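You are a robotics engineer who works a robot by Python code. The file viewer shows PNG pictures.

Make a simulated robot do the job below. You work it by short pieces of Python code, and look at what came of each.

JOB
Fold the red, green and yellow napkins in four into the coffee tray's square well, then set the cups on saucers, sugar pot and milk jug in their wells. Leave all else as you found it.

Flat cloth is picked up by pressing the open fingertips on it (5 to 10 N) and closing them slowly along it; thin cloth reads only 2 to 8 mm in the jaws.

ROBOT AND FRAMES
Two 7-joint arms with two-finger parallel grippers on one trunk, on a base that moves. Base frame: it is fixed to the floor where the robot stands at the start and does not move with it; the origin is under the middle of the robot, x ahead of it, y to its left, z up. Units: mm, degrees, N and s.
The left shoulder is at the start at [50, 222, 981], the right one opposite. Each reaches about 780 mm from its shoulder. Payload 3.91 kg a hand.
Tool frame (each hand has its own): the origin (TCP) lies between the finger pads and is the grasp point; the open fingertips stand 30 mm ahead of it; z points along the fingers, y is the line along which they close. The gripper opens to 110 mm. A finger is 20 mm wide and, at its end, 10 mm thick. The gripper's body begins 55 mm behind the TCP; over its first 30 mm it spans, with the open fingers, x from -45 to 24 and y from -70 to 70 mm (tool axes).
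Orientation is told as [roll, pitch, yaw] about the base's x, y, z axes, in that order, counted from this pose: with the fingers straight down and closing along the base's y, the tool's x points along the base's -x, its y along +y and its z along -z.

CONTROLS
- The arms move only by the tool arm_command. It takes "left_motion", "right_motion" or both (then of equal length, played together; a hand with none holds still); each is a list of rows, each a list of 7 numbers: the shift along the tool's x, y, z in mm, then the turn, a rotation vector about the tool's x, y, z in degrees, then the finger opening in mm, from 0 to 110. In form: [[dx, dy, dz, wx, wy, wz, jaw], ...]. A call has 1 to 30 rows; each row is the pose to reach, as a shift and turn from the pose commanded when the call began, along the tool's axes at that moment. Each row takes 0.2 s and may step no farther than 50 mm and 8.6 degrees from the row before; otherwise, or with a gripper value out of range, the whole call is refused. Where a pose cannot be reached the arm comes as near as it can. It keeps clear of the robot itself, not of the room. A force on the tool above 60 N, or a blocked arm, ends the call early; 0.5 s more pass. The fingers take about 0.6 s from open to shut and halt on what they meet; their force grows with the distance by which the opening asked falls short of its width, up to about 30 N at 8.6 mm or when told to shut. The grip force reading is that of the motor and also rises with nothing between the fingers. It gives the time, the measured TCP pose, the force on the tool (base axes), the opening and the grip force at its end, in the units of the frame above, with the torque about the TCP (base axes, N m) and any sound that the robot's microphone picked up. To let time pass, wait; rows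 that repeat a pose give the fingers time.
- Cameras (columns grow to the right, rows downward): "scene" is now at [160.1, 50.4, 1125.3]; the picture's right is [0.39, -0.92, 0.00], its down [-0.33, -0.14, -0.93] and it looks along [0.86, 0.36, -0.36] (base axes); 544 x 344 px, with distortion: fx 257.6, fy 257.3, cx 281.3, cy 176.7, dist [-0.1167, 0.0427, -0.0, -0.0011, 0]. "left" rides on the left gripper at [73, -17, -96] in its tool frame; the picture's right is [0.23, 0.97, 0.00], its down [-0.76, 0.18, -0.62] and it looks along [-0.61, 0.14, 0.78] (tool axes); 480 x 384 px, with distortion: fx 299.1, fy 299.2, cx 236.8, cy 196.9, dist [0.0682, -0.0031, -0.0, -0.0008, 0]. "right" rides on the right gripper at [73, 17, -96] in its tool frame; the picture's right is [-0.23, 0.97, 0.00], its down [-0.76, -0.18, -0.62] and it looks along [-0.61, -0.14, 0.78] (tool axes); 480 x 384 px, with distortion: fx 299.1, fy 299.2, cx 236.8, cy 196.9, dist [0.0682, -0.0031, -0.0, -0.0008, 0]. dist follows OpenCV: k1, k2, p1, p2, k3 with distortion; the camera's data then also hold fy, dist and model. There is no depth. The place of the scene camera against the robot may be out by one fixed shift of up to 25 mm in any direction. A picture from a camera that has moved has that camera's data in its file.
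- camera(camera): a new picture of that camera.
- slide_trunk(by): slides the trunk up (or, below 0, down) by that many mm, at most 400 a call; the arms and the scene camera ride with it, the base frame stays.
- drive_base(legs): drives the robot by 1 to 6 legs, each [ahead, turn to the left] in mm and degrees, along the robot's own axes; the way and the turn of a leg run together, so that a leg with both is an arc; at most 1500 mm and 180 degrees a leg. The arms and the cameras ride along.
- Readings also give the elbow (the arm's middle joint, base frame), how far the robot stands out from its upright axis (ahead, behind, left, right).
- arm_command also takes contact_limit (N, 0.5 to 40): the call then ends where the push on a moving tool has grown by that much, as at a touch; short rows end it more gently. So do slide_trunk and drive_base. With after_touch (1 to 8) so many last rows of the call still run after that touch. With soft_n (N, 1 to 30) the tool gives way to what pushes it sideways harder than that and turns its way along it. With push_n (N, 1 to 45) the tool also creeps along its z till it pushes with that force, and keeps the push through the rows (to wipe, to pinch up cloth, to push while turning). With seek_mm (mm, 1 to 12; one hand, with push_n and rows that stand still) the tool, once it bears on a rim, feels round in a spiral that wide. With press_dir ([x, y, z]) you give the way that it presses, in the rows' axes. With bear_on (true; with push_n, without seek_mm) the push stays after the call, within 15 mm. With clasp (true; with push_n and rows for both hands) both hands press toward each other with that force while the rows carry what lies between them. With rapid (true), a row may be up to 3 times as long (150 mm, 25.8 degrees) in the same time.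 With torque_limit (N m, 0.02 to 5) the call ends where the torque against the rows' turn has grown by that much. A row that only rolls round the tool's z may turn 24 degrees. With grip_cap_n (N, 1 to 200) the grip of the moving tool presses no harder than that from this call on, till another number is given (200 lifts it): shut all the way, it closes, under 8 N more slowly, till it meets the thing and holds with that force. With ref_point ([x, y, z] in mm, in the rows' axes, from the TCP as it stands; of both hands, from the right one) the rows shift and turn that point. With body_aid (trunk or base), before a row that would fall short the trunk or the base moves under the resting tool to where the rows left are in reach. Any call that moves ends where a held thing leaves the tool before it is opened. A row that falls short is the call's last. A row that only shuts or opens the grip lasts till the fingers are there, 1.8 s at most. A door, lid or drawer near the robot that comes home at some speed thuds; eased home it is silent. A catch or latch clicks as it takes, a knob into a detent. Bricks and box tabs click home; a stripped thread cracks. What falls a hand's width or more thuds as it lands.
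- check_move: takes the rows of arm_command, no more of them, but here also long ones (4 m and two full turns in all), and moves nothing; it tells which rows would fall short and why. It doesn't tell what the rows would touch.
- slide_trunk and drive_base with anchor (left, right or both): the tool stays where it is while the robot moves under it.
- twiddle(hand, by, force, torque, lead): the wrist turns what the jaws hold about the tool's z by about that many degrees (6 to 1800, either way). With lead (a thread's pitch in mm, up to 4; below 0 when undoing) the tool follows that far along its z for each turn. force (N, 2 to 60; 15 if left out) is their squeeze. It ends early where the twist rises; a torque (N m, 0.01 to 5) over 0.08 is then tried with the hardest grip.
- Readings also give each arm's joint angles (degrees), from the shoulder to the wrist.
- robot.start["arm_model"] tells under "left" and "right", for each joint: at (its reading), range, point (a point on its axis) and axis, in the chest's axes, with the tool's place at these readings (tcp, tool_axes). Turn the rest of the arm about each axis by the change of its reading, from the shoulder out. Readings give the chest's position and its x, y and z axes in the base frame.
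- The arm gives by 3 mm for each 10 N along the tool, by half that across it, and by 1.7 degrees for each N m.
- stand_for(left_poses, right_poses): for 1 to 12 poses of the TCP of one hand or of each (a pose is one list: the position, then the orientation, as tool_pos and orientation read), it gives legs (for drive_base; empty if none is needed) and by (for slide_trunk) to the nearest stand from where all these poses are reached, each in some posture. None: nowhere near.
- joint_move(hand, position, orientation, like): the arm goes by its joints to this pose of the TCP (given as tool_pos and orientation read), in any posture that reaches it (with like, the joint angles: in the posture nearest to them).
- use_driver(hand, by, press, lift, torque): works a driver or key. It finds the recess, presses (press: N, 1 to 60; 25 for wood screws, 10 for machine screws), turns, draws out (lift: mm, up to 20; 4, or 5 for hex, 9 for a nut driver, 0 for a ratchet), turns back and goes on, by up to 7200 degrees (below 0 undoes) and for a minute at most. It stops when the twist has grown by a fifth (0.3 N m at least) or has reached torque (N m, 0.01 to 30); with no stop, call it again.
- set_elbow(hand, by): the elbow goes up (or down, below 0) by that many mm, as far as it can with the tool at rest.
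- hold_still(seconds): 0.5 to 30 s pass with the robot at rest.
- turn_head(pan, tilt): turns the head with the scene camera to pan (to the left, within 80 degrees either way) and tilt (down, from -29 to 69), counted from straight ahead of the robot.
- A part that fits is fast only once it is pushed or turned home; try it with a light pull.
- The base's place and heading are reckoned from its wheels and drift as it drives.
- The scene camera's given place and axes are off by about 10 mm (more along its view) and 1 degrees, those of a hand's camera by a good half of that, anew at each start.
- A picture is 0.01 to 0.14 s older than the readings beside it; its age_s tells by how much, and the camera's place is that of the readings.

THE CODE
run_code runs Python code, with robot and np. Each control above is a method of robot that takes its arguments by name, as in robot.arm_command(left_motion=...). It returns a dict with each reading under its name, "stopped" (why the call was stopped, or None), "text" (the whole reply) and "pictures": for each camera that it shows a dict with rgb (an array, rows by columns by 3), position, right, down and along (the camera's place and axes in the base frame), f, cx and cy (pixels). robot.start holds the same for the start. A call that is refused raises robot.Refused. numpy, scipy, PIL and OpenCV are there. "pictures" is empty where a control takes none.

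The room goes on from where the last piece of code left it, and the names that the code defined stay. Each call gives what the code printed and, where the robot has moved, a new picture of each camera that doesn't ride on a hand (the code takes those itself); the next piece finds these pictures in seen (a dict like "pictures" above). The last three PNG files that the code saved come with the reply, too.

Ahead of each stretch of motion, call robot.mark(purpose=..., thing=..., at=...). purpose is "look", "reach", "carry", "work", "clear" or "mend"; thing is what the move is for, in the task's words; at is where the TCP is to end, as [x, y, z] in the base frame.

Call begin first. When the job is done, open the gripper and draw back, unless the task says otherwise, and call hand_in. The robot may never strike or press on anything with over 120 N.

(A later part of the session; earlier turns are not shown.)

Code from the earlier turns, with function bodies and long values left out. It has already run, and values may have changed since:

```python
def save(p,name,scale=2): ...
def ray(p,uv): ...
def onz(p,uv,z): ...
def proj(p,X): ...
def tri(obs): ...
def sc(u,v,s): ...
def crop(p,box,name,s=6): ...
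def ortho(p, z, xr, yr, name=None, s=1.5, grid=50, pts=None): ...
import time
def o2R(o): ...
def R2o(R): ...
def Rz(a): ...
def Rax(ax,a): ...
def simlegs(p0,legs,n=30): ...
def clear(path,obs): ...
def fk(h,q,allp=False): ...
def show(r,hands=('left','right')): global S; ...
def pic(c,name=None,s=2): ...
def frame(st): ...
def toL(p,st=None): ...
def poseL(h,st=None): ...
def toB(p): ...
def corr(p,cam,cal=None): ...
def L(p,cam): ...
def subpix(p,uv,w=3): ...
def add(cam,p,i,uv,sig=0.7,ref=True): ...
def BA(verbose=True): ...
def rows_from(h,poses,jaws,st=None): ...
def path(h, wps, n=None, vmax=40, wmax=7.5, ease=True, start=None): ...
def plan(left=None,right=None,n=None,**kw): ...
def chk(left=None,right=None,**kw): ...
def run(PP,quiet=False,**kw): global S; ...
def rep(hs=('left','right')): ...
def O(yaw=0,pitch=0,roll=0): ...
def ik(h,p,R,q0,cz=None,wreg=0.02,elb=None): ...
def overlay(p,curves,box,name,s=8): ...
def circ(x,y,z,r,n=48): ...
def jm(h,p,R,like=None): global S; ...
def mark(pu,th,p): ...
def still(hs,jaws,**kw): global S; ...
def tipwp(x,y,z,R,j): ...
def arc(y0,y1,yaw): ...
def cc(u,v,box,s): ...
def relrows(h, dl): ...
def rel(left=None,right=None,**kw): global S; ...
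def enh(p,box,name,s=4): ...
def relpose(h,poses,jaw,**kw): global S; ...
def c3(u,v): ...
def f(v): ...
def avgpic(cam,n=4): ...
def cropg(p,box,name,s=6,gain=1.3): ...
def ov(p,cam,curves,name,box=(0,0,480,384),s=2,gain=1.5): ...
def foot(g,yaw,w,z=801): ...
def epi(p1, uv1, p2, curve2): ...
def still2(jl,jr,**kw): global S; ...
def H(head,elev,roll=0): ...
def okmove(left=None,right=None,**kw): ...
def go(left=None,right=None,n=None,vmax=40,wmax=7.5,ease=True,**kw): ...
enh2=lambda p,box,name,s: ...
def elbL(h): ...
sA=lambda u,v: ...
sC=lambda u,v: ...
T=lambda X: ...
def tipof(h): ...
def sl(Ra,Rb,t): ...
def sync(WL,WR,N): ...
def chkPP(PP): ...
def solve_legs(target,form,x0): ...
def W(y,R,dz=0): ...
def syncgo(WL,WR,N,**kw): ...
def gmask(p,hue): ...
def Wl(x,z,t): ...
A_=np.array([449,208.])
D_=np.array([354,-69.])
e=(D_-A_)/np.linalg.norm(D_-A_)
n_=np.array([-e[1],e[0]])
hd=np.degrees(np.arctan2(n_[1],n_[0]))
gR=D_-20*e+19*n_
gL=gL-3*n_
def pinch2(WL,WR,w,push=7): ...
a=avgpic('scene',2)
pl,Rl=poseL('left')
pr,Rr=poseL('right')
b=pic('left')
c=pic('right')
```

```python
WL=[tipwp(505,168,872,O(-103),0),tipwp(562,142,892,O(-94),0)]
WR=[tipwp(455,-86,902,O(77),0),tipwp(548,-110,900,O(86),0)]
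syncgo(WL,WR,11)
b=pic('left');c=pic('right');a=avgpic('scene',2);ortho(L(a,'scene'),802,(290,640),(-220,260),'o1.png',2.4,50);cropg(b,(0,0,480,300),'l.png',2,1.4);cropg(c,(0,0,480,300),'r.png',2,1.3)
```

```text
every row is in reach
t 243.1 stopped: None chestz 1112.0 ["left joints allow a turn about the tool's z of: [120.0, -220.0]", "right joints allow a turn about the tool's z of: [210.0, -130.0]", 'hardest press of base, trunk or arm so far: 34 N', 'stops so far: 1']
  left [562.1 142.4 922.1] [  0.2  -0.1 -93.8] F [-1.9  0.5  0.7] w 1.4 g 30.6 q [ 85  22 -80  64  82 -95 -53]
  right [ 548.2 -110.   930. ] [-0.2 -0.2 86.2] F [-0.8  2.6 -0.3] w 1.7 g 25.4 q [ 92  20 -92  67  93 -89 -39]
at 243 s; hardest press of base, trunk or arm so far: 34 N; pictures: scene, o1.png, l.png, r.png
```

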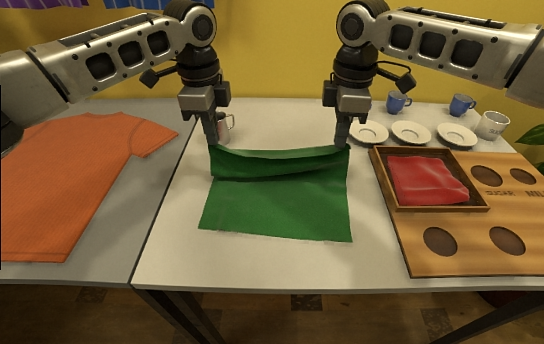

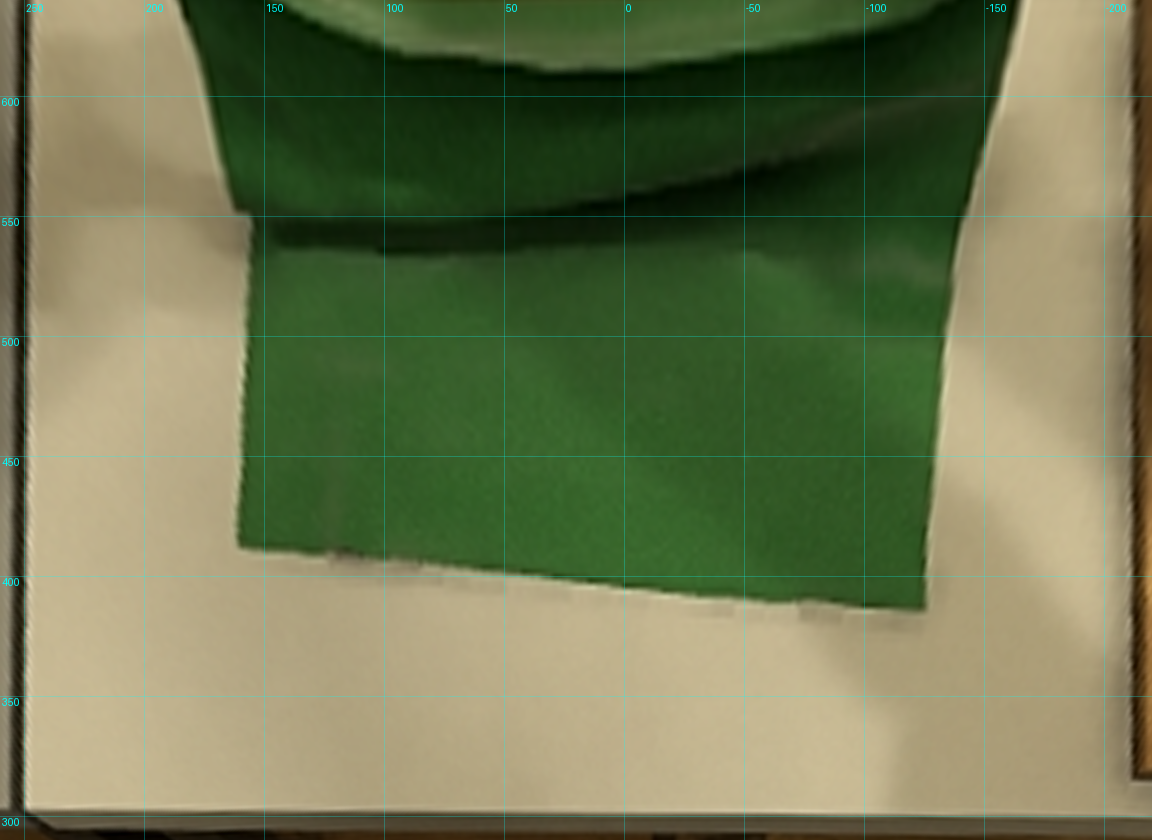

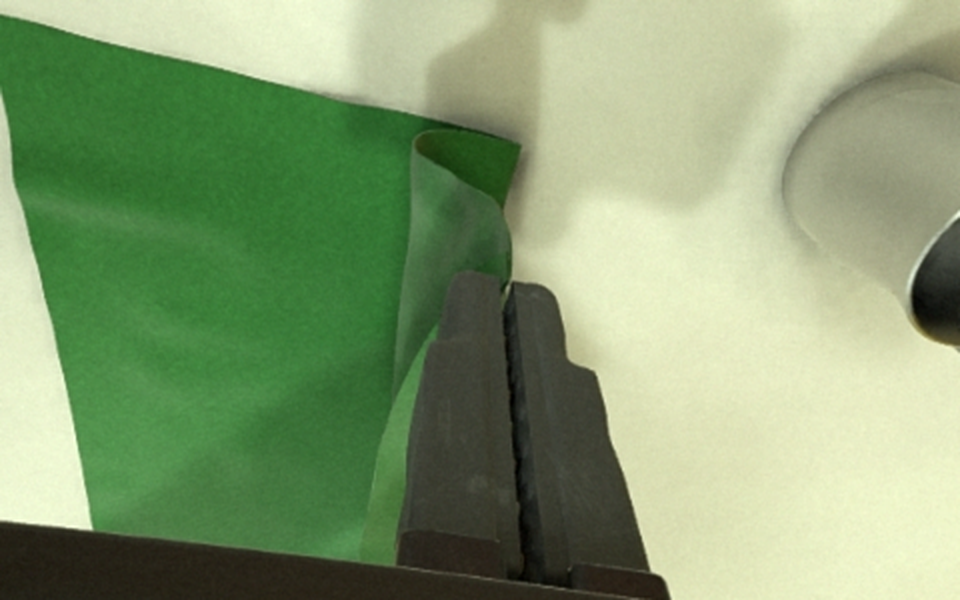

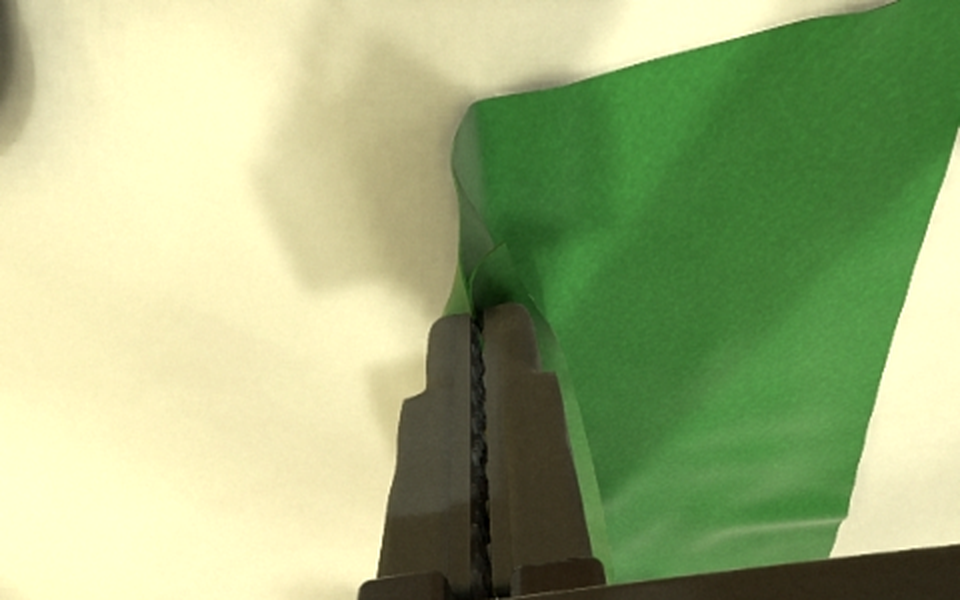

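```python
mark('work','green napkin',(420,-110,840))
WL=[tipwp(505,143,880,O(-95,-4),0),tipwp(458,143,842,O(-95,-6),0),tipwp(441,143,818,O(-95,-4),0)]
WR=[tipwp(485,-110,884,O(85,-4),0),tipwp(437,-110,844,O(85,-6),0),tipwp(418,-110,818,O(85,-4),0)]
syncgo(WL,WR,12)
b=pic('left');c=pic('right');a=avgpic('scene',2);ortho(L(a,'scene'),802,(290,640),(-220,260),'o1.png',2.4,50);cropg(b,(50,30,430,300),'l.png',3,1.4);cropg(c,(50,30,430,300),'r.png',3,1.3)
```

```text
every row is in reach
t 246.2 stopped: None chestz 1111.4 ["left joints allow a turn about the tool's z of: [140.0, -220.0]", "right joints allow a turn about the tool's z of: [180.0, -160.0]", 'hardest press of base, trunk or arm so far: 34 N', 'stops so far: 1']
  left [438.7 143.4 847.3] [  4.    0.5 -95.2] F [-1.7 -1.4  1. ] w 1.4 g 30.1 q [ 75  39 -85 104  74 -87 -30]
  right [ 415.4 -109.5  847.7] [-3.9 -0.4 84.8] F [ 0.2  1.2 -0.8] w 1.7 g 25.5 q [  87   35 -100  108   80  -78  -10]
at 246 s; hardest press of base, trunk or arm so far: 34 N; pictures: scene, o1.png, l.png, r.png
```

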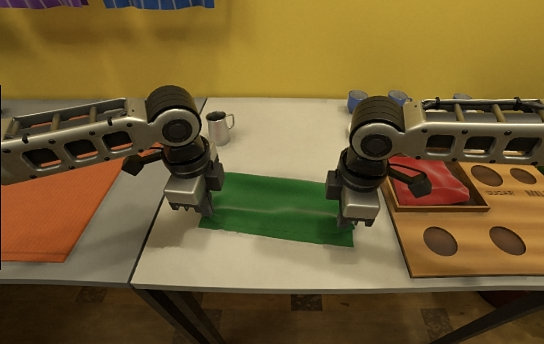

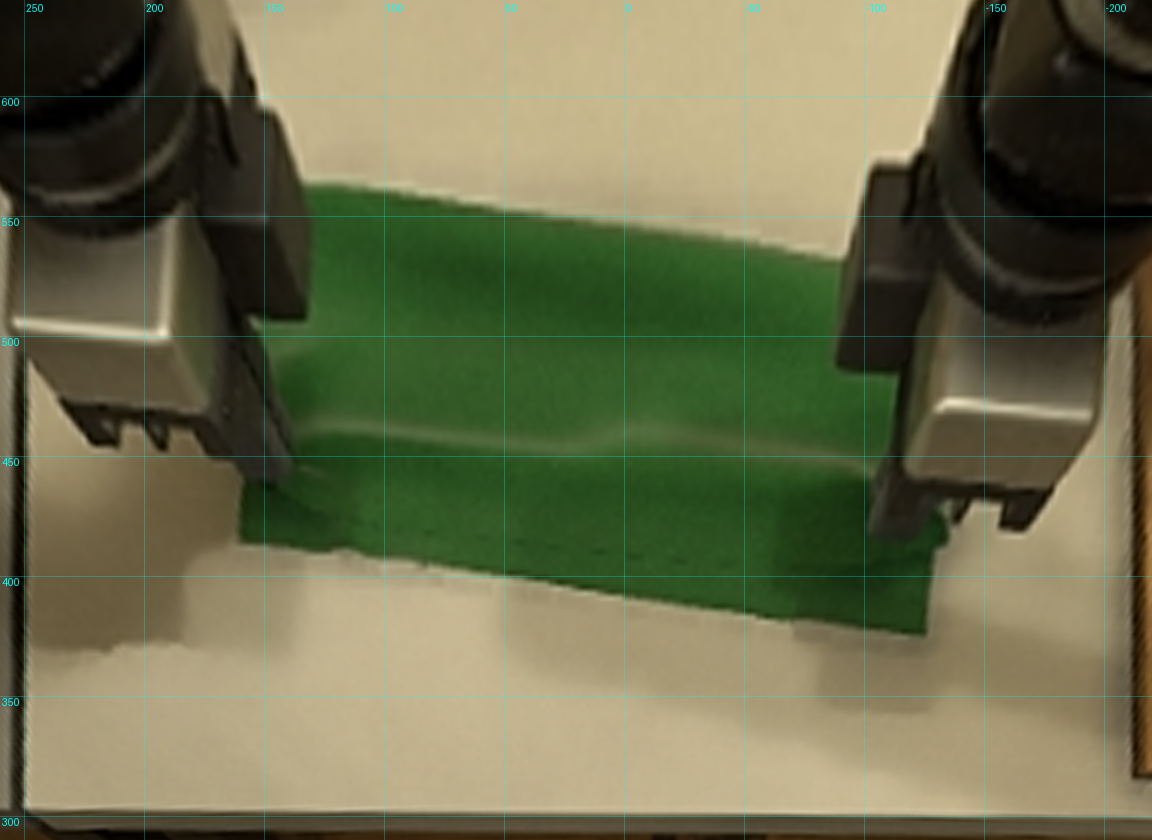

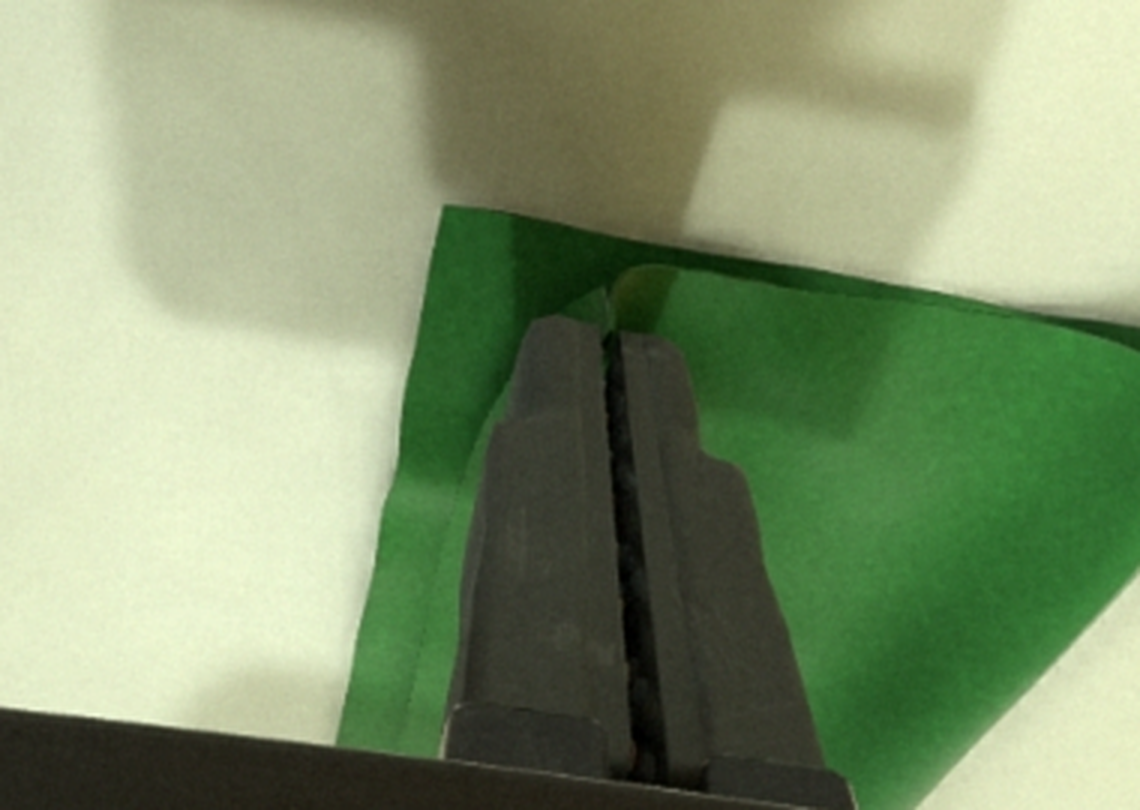

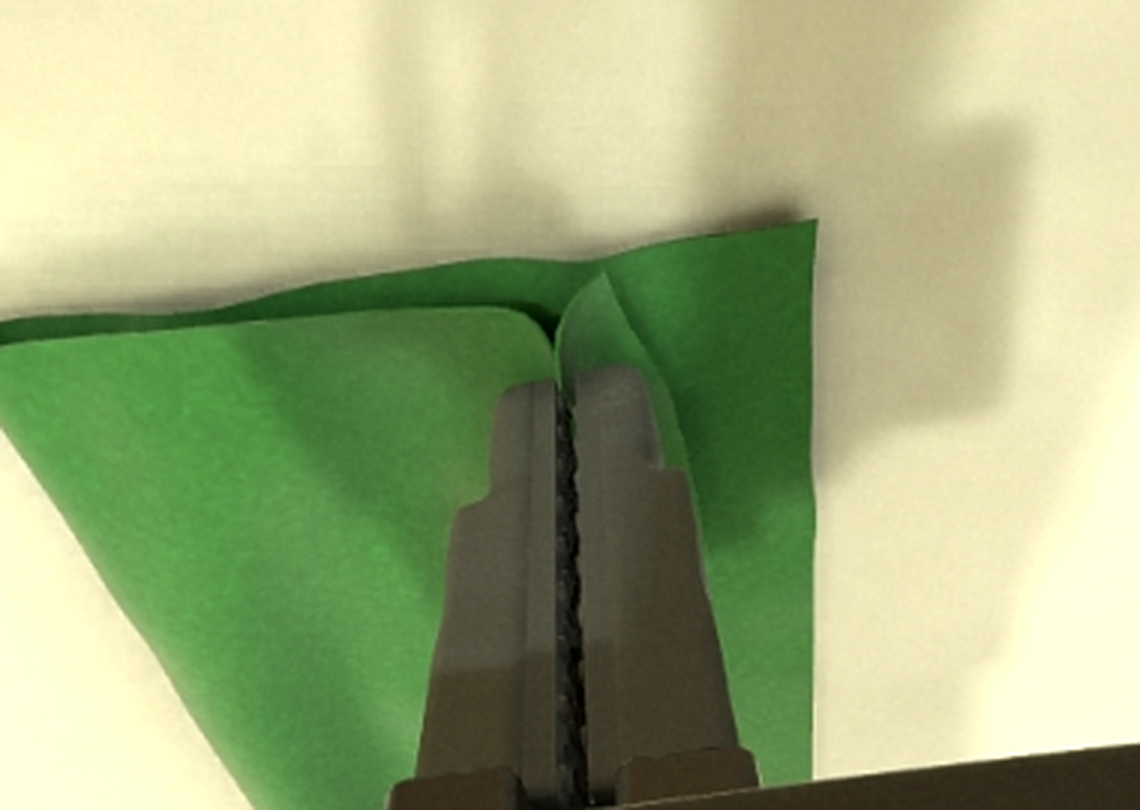

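```python
go(left=[tipwp(432,145,817,O(-96,0),0)],right=[tipwp(403,-109,817,O(83,0),0)],n=3,quiet=True)
mark('clear','green napkin',(430,145,900))
go(left=[tipwp(434,145,814,O(-96,0),0),tipwp(432,145,816,O(-96,0),34)],right=[tipwp(405,-109,814,O(83,0),0),tipwp(403,-109,816,O(83,0),34)],n=3,hold=1,quiet=True)
go(left=[tipwp(430,147,850,O(-96),34),tipwp(420,215,910,O(-75),40),tipwp(400,320,950,O(-45),40)],right=[tipwp(403,-109,850,O(83),34),tipwp(430,-60,890,O(50),44),tipwp(465,10,900,O(-6),52)])
c=avgpic('right',2);a=avgpic('scene',2);ortho(L(a,'scene'),803,(290,640),(-220,260),'o1.png',2.4,50);ortho(L(c,'right'),803,(290,640),(-220,260),'o2.png',2.4,50)
```

```text
t 252.3 stopped: None chestz 1113.0 ["left joints allow a turn about the tool's z of: [170.0, -170.0]", "right joints allow a turn about the tool's z of: [100.0, -240.0]", 'hardest press of base, trunk or arm so far: 34 N', 'stops so far: 1']
  left [400.  320.3 980.8] [ -0.1   0.3 -44.9] F [-0.8 -1.4 -0.3] w 40.6 g 0.0 q [  85   68  -73  110   93 -103   -3]
  right [464.9   9.9 930.1] [-0.2  0.2 -5.6] F [-1.5 -0.8 -1.1] w 51.0 g 0.0 q [ 94  10 -94  79  95 -88  75]
at 252 s; hardest press of base, trunk or arm so far: 34 N; pictures: scene, o1.png, o2.png
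```

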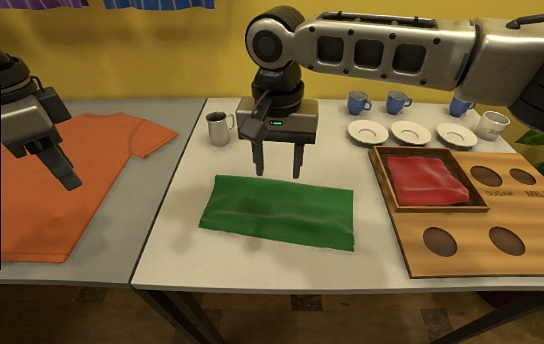

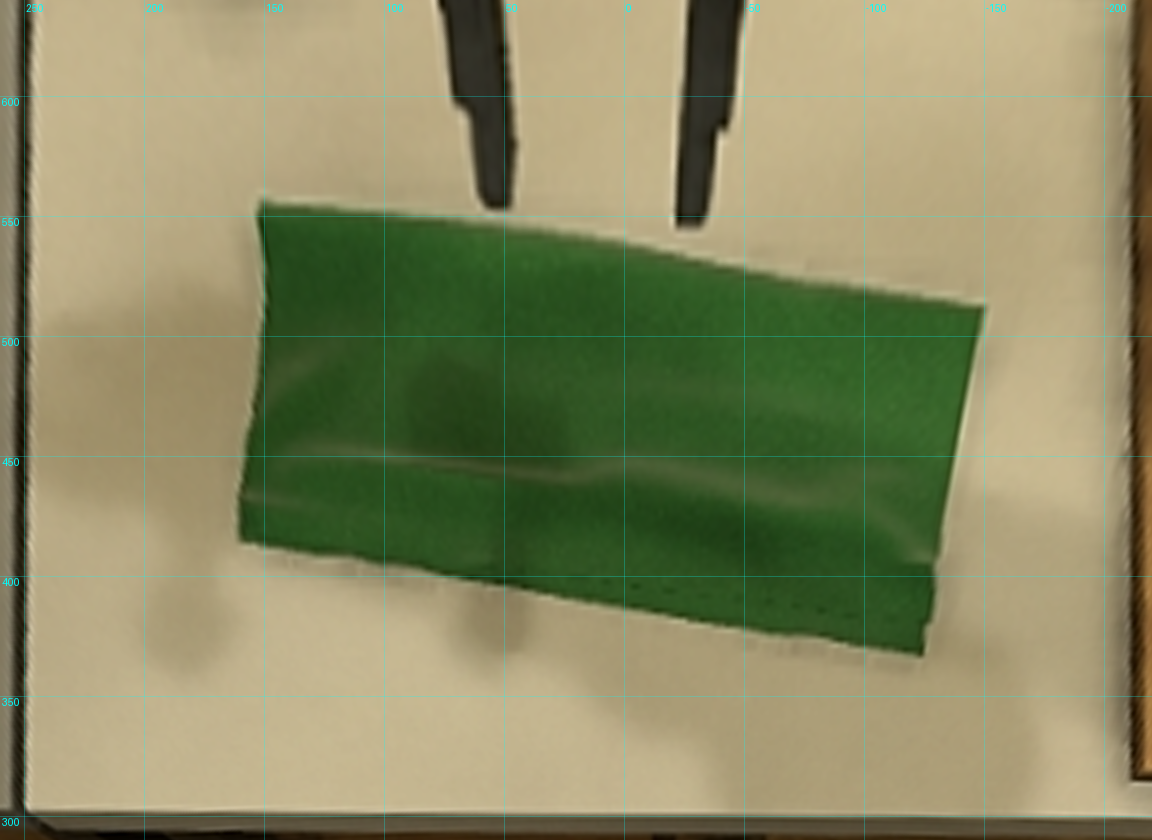

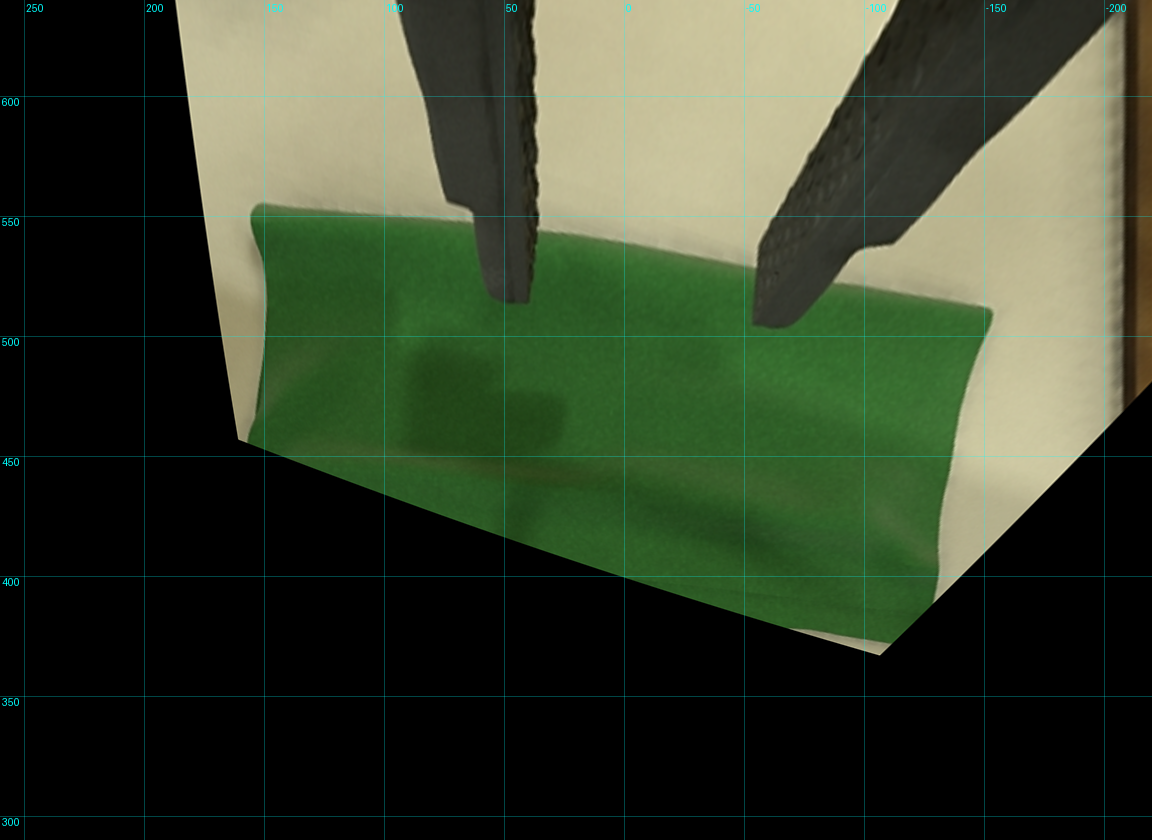

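```python
mark('work','green napkin',(462,9,831))
go(right=[tipwp(462,9,806,O(-8.5),52)],vmax=30,quiet=True)
still(['right'],[52]*4+[44,36,28,20,12,0,0],push_n=8)
c=pic('right');cropg(c,(0,0,480,330),'r.png',2,1.3);a=pic('scene');cropg(a,(170,140,390,280),'c1.png',5,1.4)
```

```text
t 256.1 stopped: None chestz 1112.9 ["right joints allow a turn about the tool's z of: [90.0, -250.0]", 'hardest press of base, trunk or arm so far: 34 N', 'stops so far: 1']
  right [462.3   9.9 832.1] [ 0.2 -0.3 -8.5] F [-0.  -0.1  9. ] w 3.1 g 12.7 q [  84    9 -100   78   87  -78   78]
at 256 s; hardest press of base, trunk or arm so far: 34 N; pictures: scene, r.png, c1.png
```

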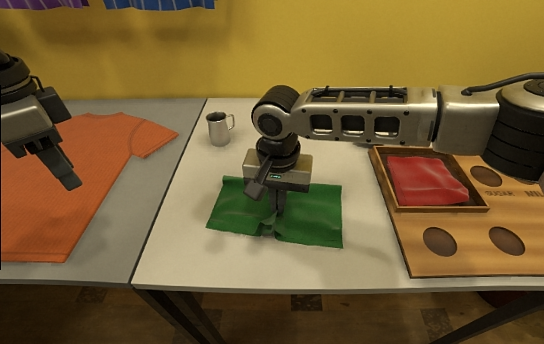

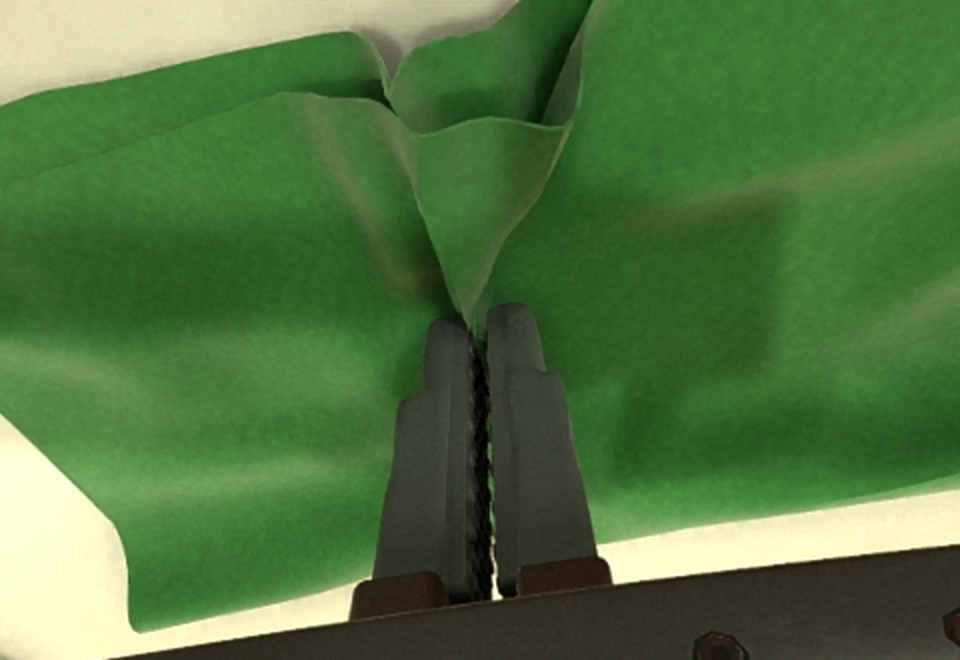

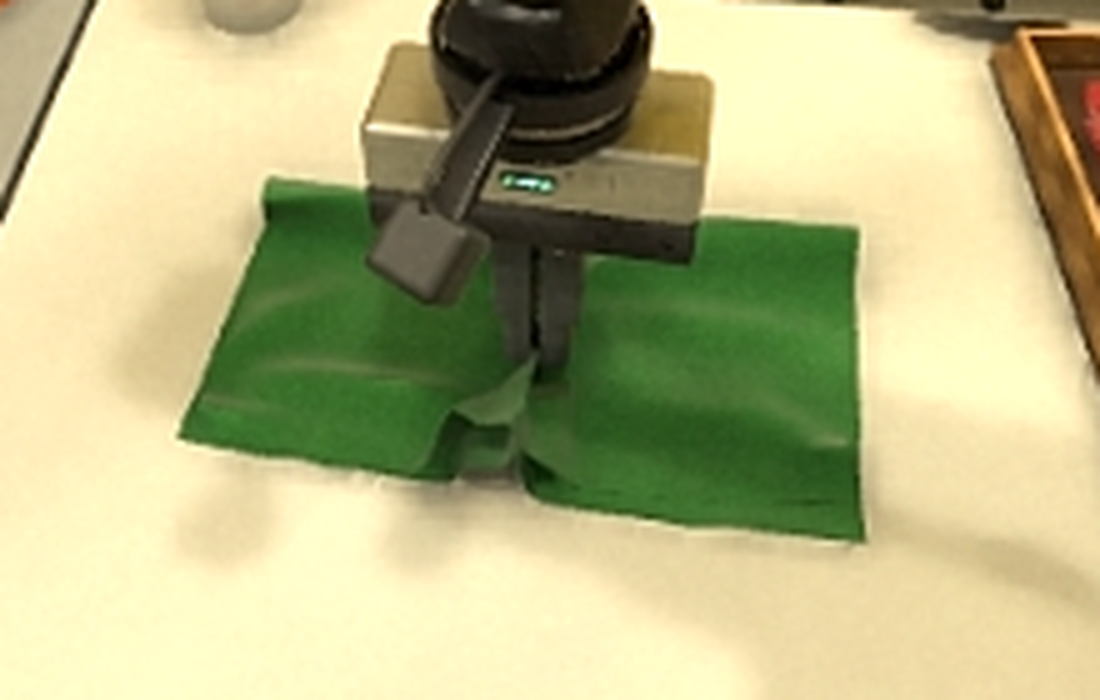

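```python
mark('work','green napkin',(480,-20,1005))
go(right=[tipwp(462,10,900,O(-8),0),tipwp(480,-20,975,O(-1),0)],vmax=20)
time.sleep(1)
c=pic('right');cropg(c,(0,0,480,330),'r.png',2,1.3);a=avgpic('scene',2);cropg(a,(210,90,390,250),'c1.png',6,1.7)
```

```text
t 259.0 stopped: None chestz 1111.9 ["right joints allow a turn about the tool's z of: [110.0, -230.0]", 'hardest press of base, trunk or arm so far: 34 N', 'stops so far: 1']
  right [ 480.1  -21.1 1000.5] [-0.1  0.2 -1.3] F [-0.4  0.4  0.3] w 2.8 g 11.7 q [100  13 -89  77  99 -95  66]
at 260 s; hardest press of base, trunk or arm so far: 34 N; pictures: scene, r.png, c1.png
```

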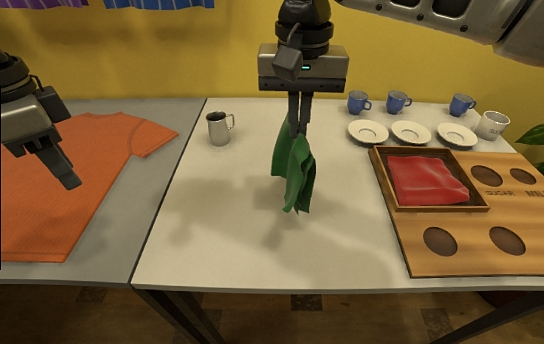

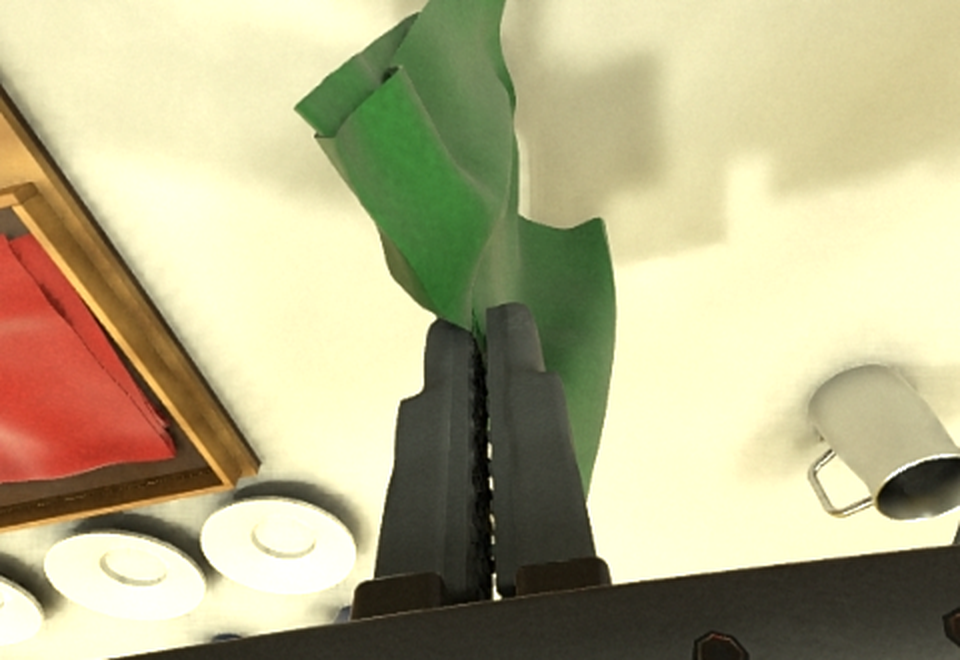

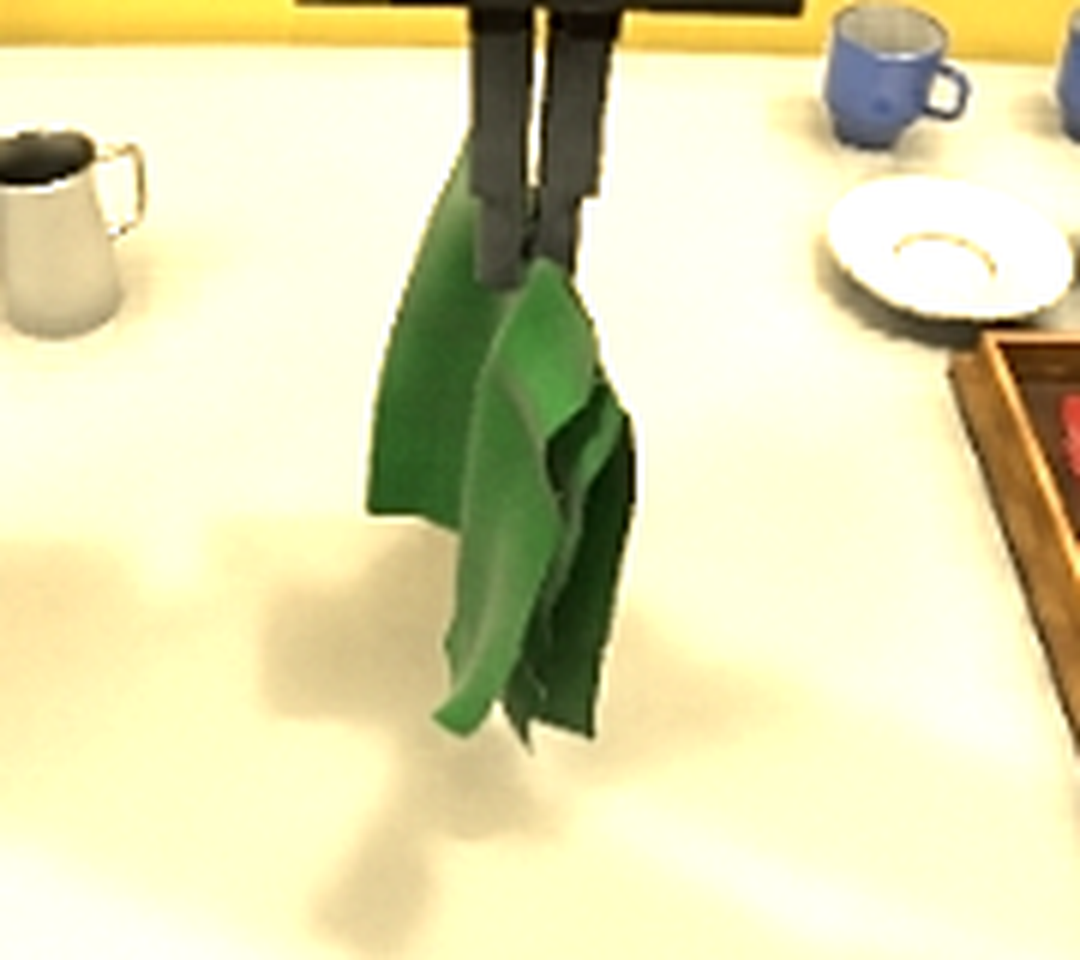

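```python
ortho(L(a,'scene'),823,(400,700),(-480,-160),'o1.png',3.5,25)
```

```text
at 260 s; hardest press of base, trunk or arm so far: 34 N; pictures: o1.png
```

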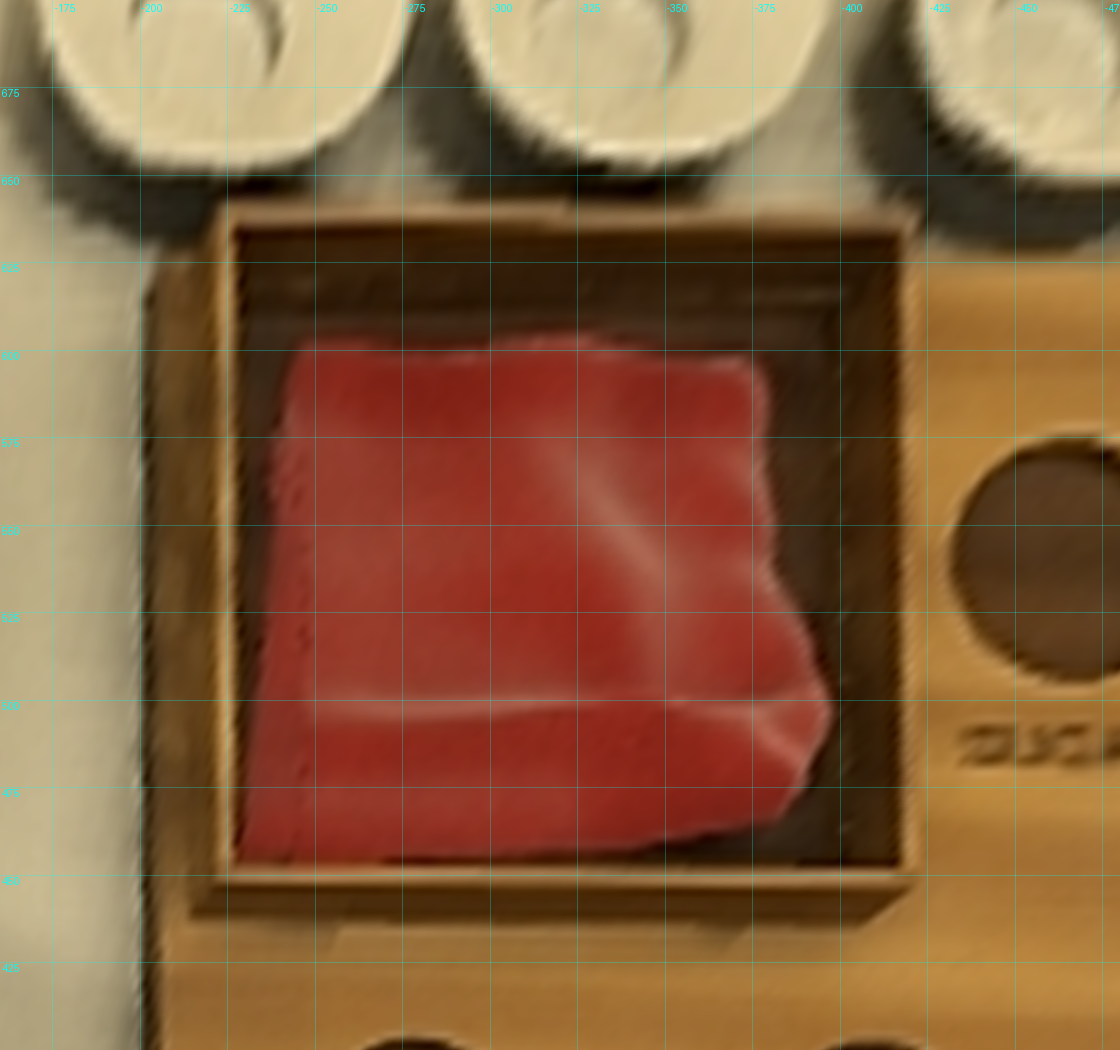

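```python
mark('carry','green napkin',(541,-392,860))
go(right=[tipwp(512,-25,935,O(0,0,3),0),tipwp(535,-70,885,O(0,0,10),0),tipwp(541,-135,848,O(0,0,18),0),tipwp(541,-195,845,O(0,0,22),0)],vmax=20)
c=pic('right');cropg(c,(0,0,480,330),'r.png',2,1.2);a=pic('scene');cropg(a,(250,110,450,260),'c1.png',5,1.4)
```

```text
t 263.9 stopped: None chestz 1111.9 ["right joints allow a turn about the tool's z of: [150.0, -200.0]", 'hardest press of base, trunk or arm so far: 34 N', 'stops so far: 1']
  right [ 541.  -205.8  872.8] [21.7  0.   0. ] F [ 0.1 -0.8  0.8] w 2.8 g 11.7 q [ 80  41 -85  72 102 -76  27]
at 264 s; hardest press of base, trunk or arm so far: 34 N; pictures: scene, r.png, c1.png
```

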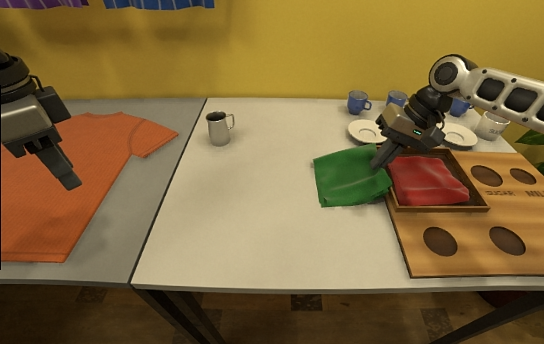

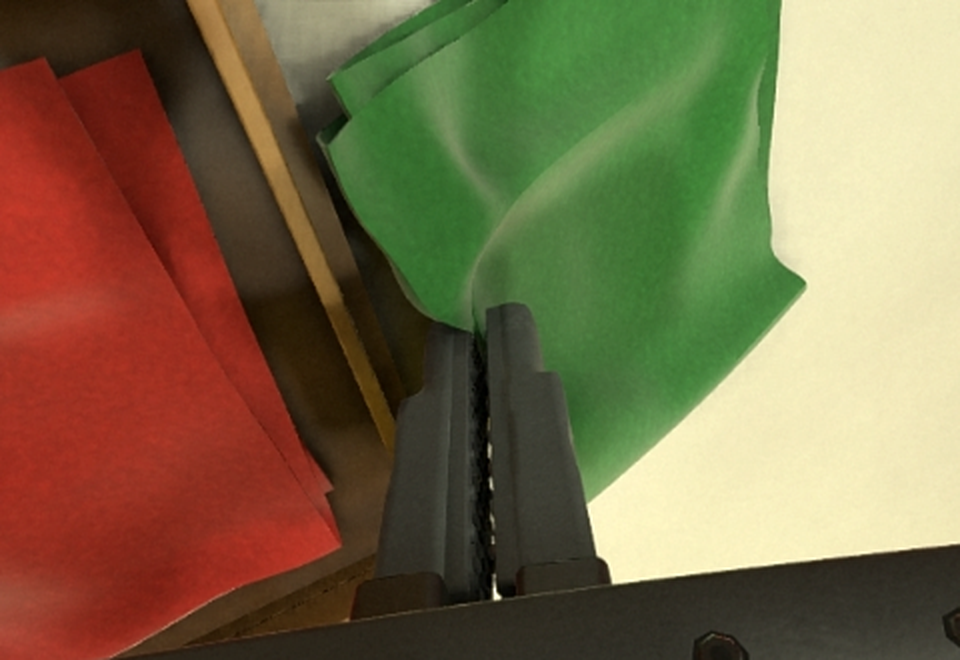

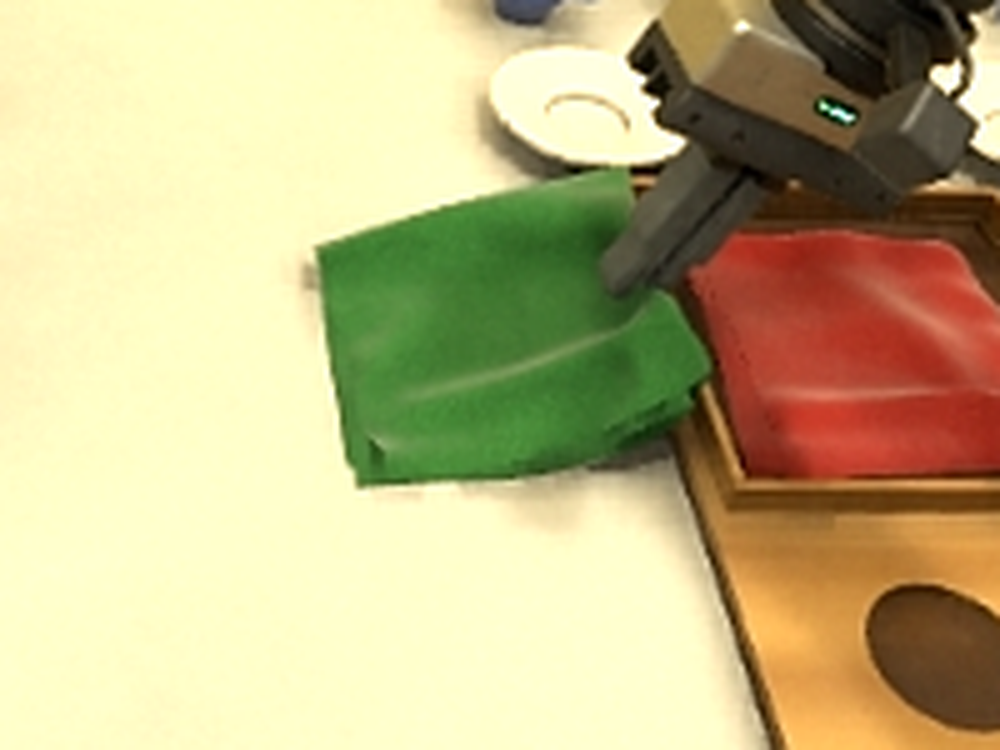

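```python
print(tipof('right'), poseL('right')[0])
p=pic('scene','s.png',2)
p=pic('right','r.png',2)
```

```text
[ 541.  -194.7  844.9] [ 541.  -205.8  872.8]
at 264 s; hardest press of base, trunk or arm so far: 34 N; pictures: s.png, r.png
```

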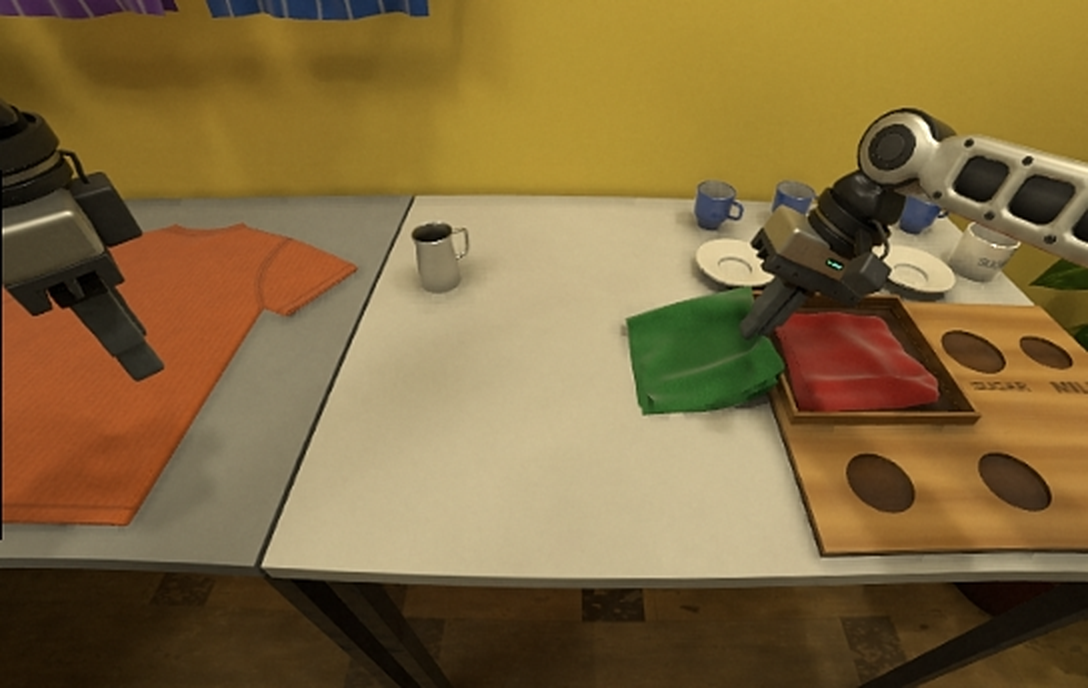

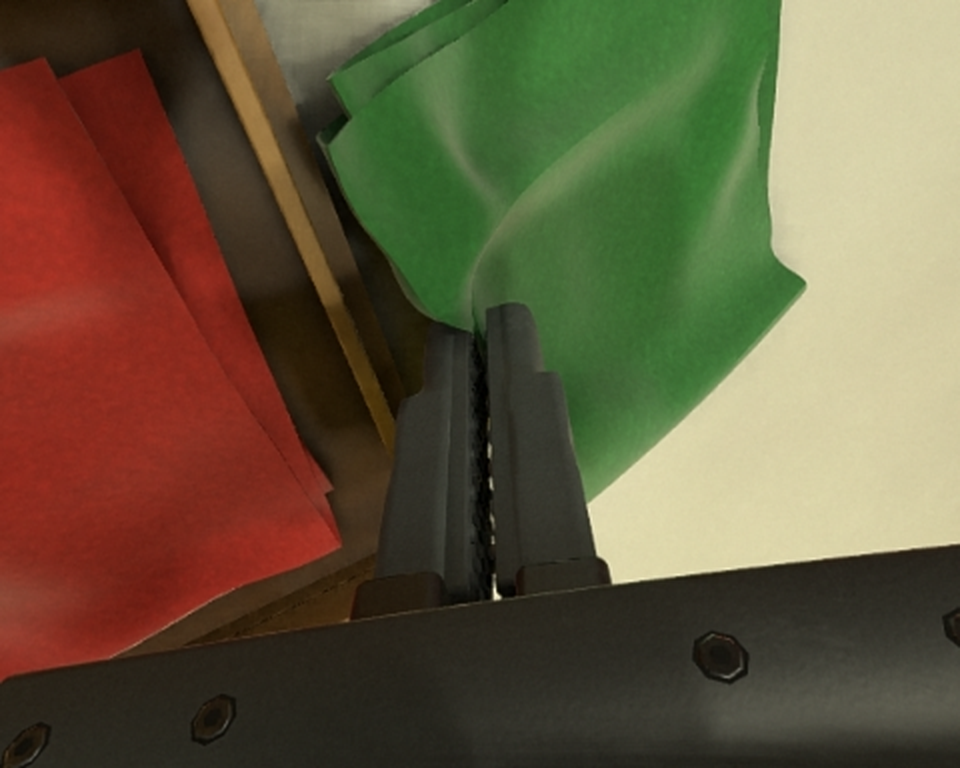

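```python
p=avgpic('scene',3)
ortho(L(p,'scene'),806,(400,700),(-450,0),'o.png',s=2.2,grid=50)
```

```text
at 264 s; hardest press of base, trunk or arm so far: 34 N; pictures: o.png
```

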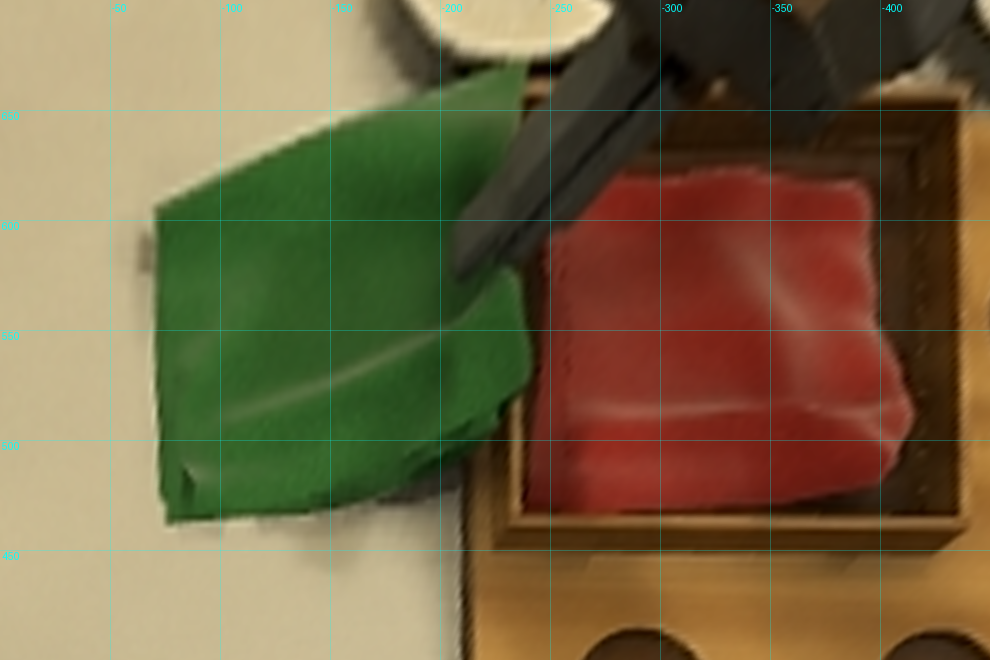

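```python
mark('carry','green napkin',(545,-392,862))
go(right=[tipwp(543,-245,870,O(0,0,22),0),tipwp(545,-315,868,O(0,0,24),0),tipwp(545,-362,850,O(0,0,25),0),tipwp(545,-379,837,O(0,0,25),0)],vmax=18)
p=avgpic('scene',3)
ortho(L(p,'scene'),812,(400,700),(-500,-100),'o.png',s=2.2,grid=50)
p=pic('right','r.png',2)
```

```text
t 266.9 stopped: None chestz 1111.4 ["right joints allow a turn about the tool's z of: [180.0, -160.0]", 'hardest press of base, trunk or arm so far: 34 N', 'stops so far: 1']
  right [ 545.  -391.3  862.8] [25.3  0.   0.1] F [ 0.4  0.  -0.6] w 2.8 g 11.9 q [ 77  47 -80  43 109 -87  -7]
at 267 s; hardest press of base, trunk or arm so far: 34 N; pictures: scene, o.png, r.png
```

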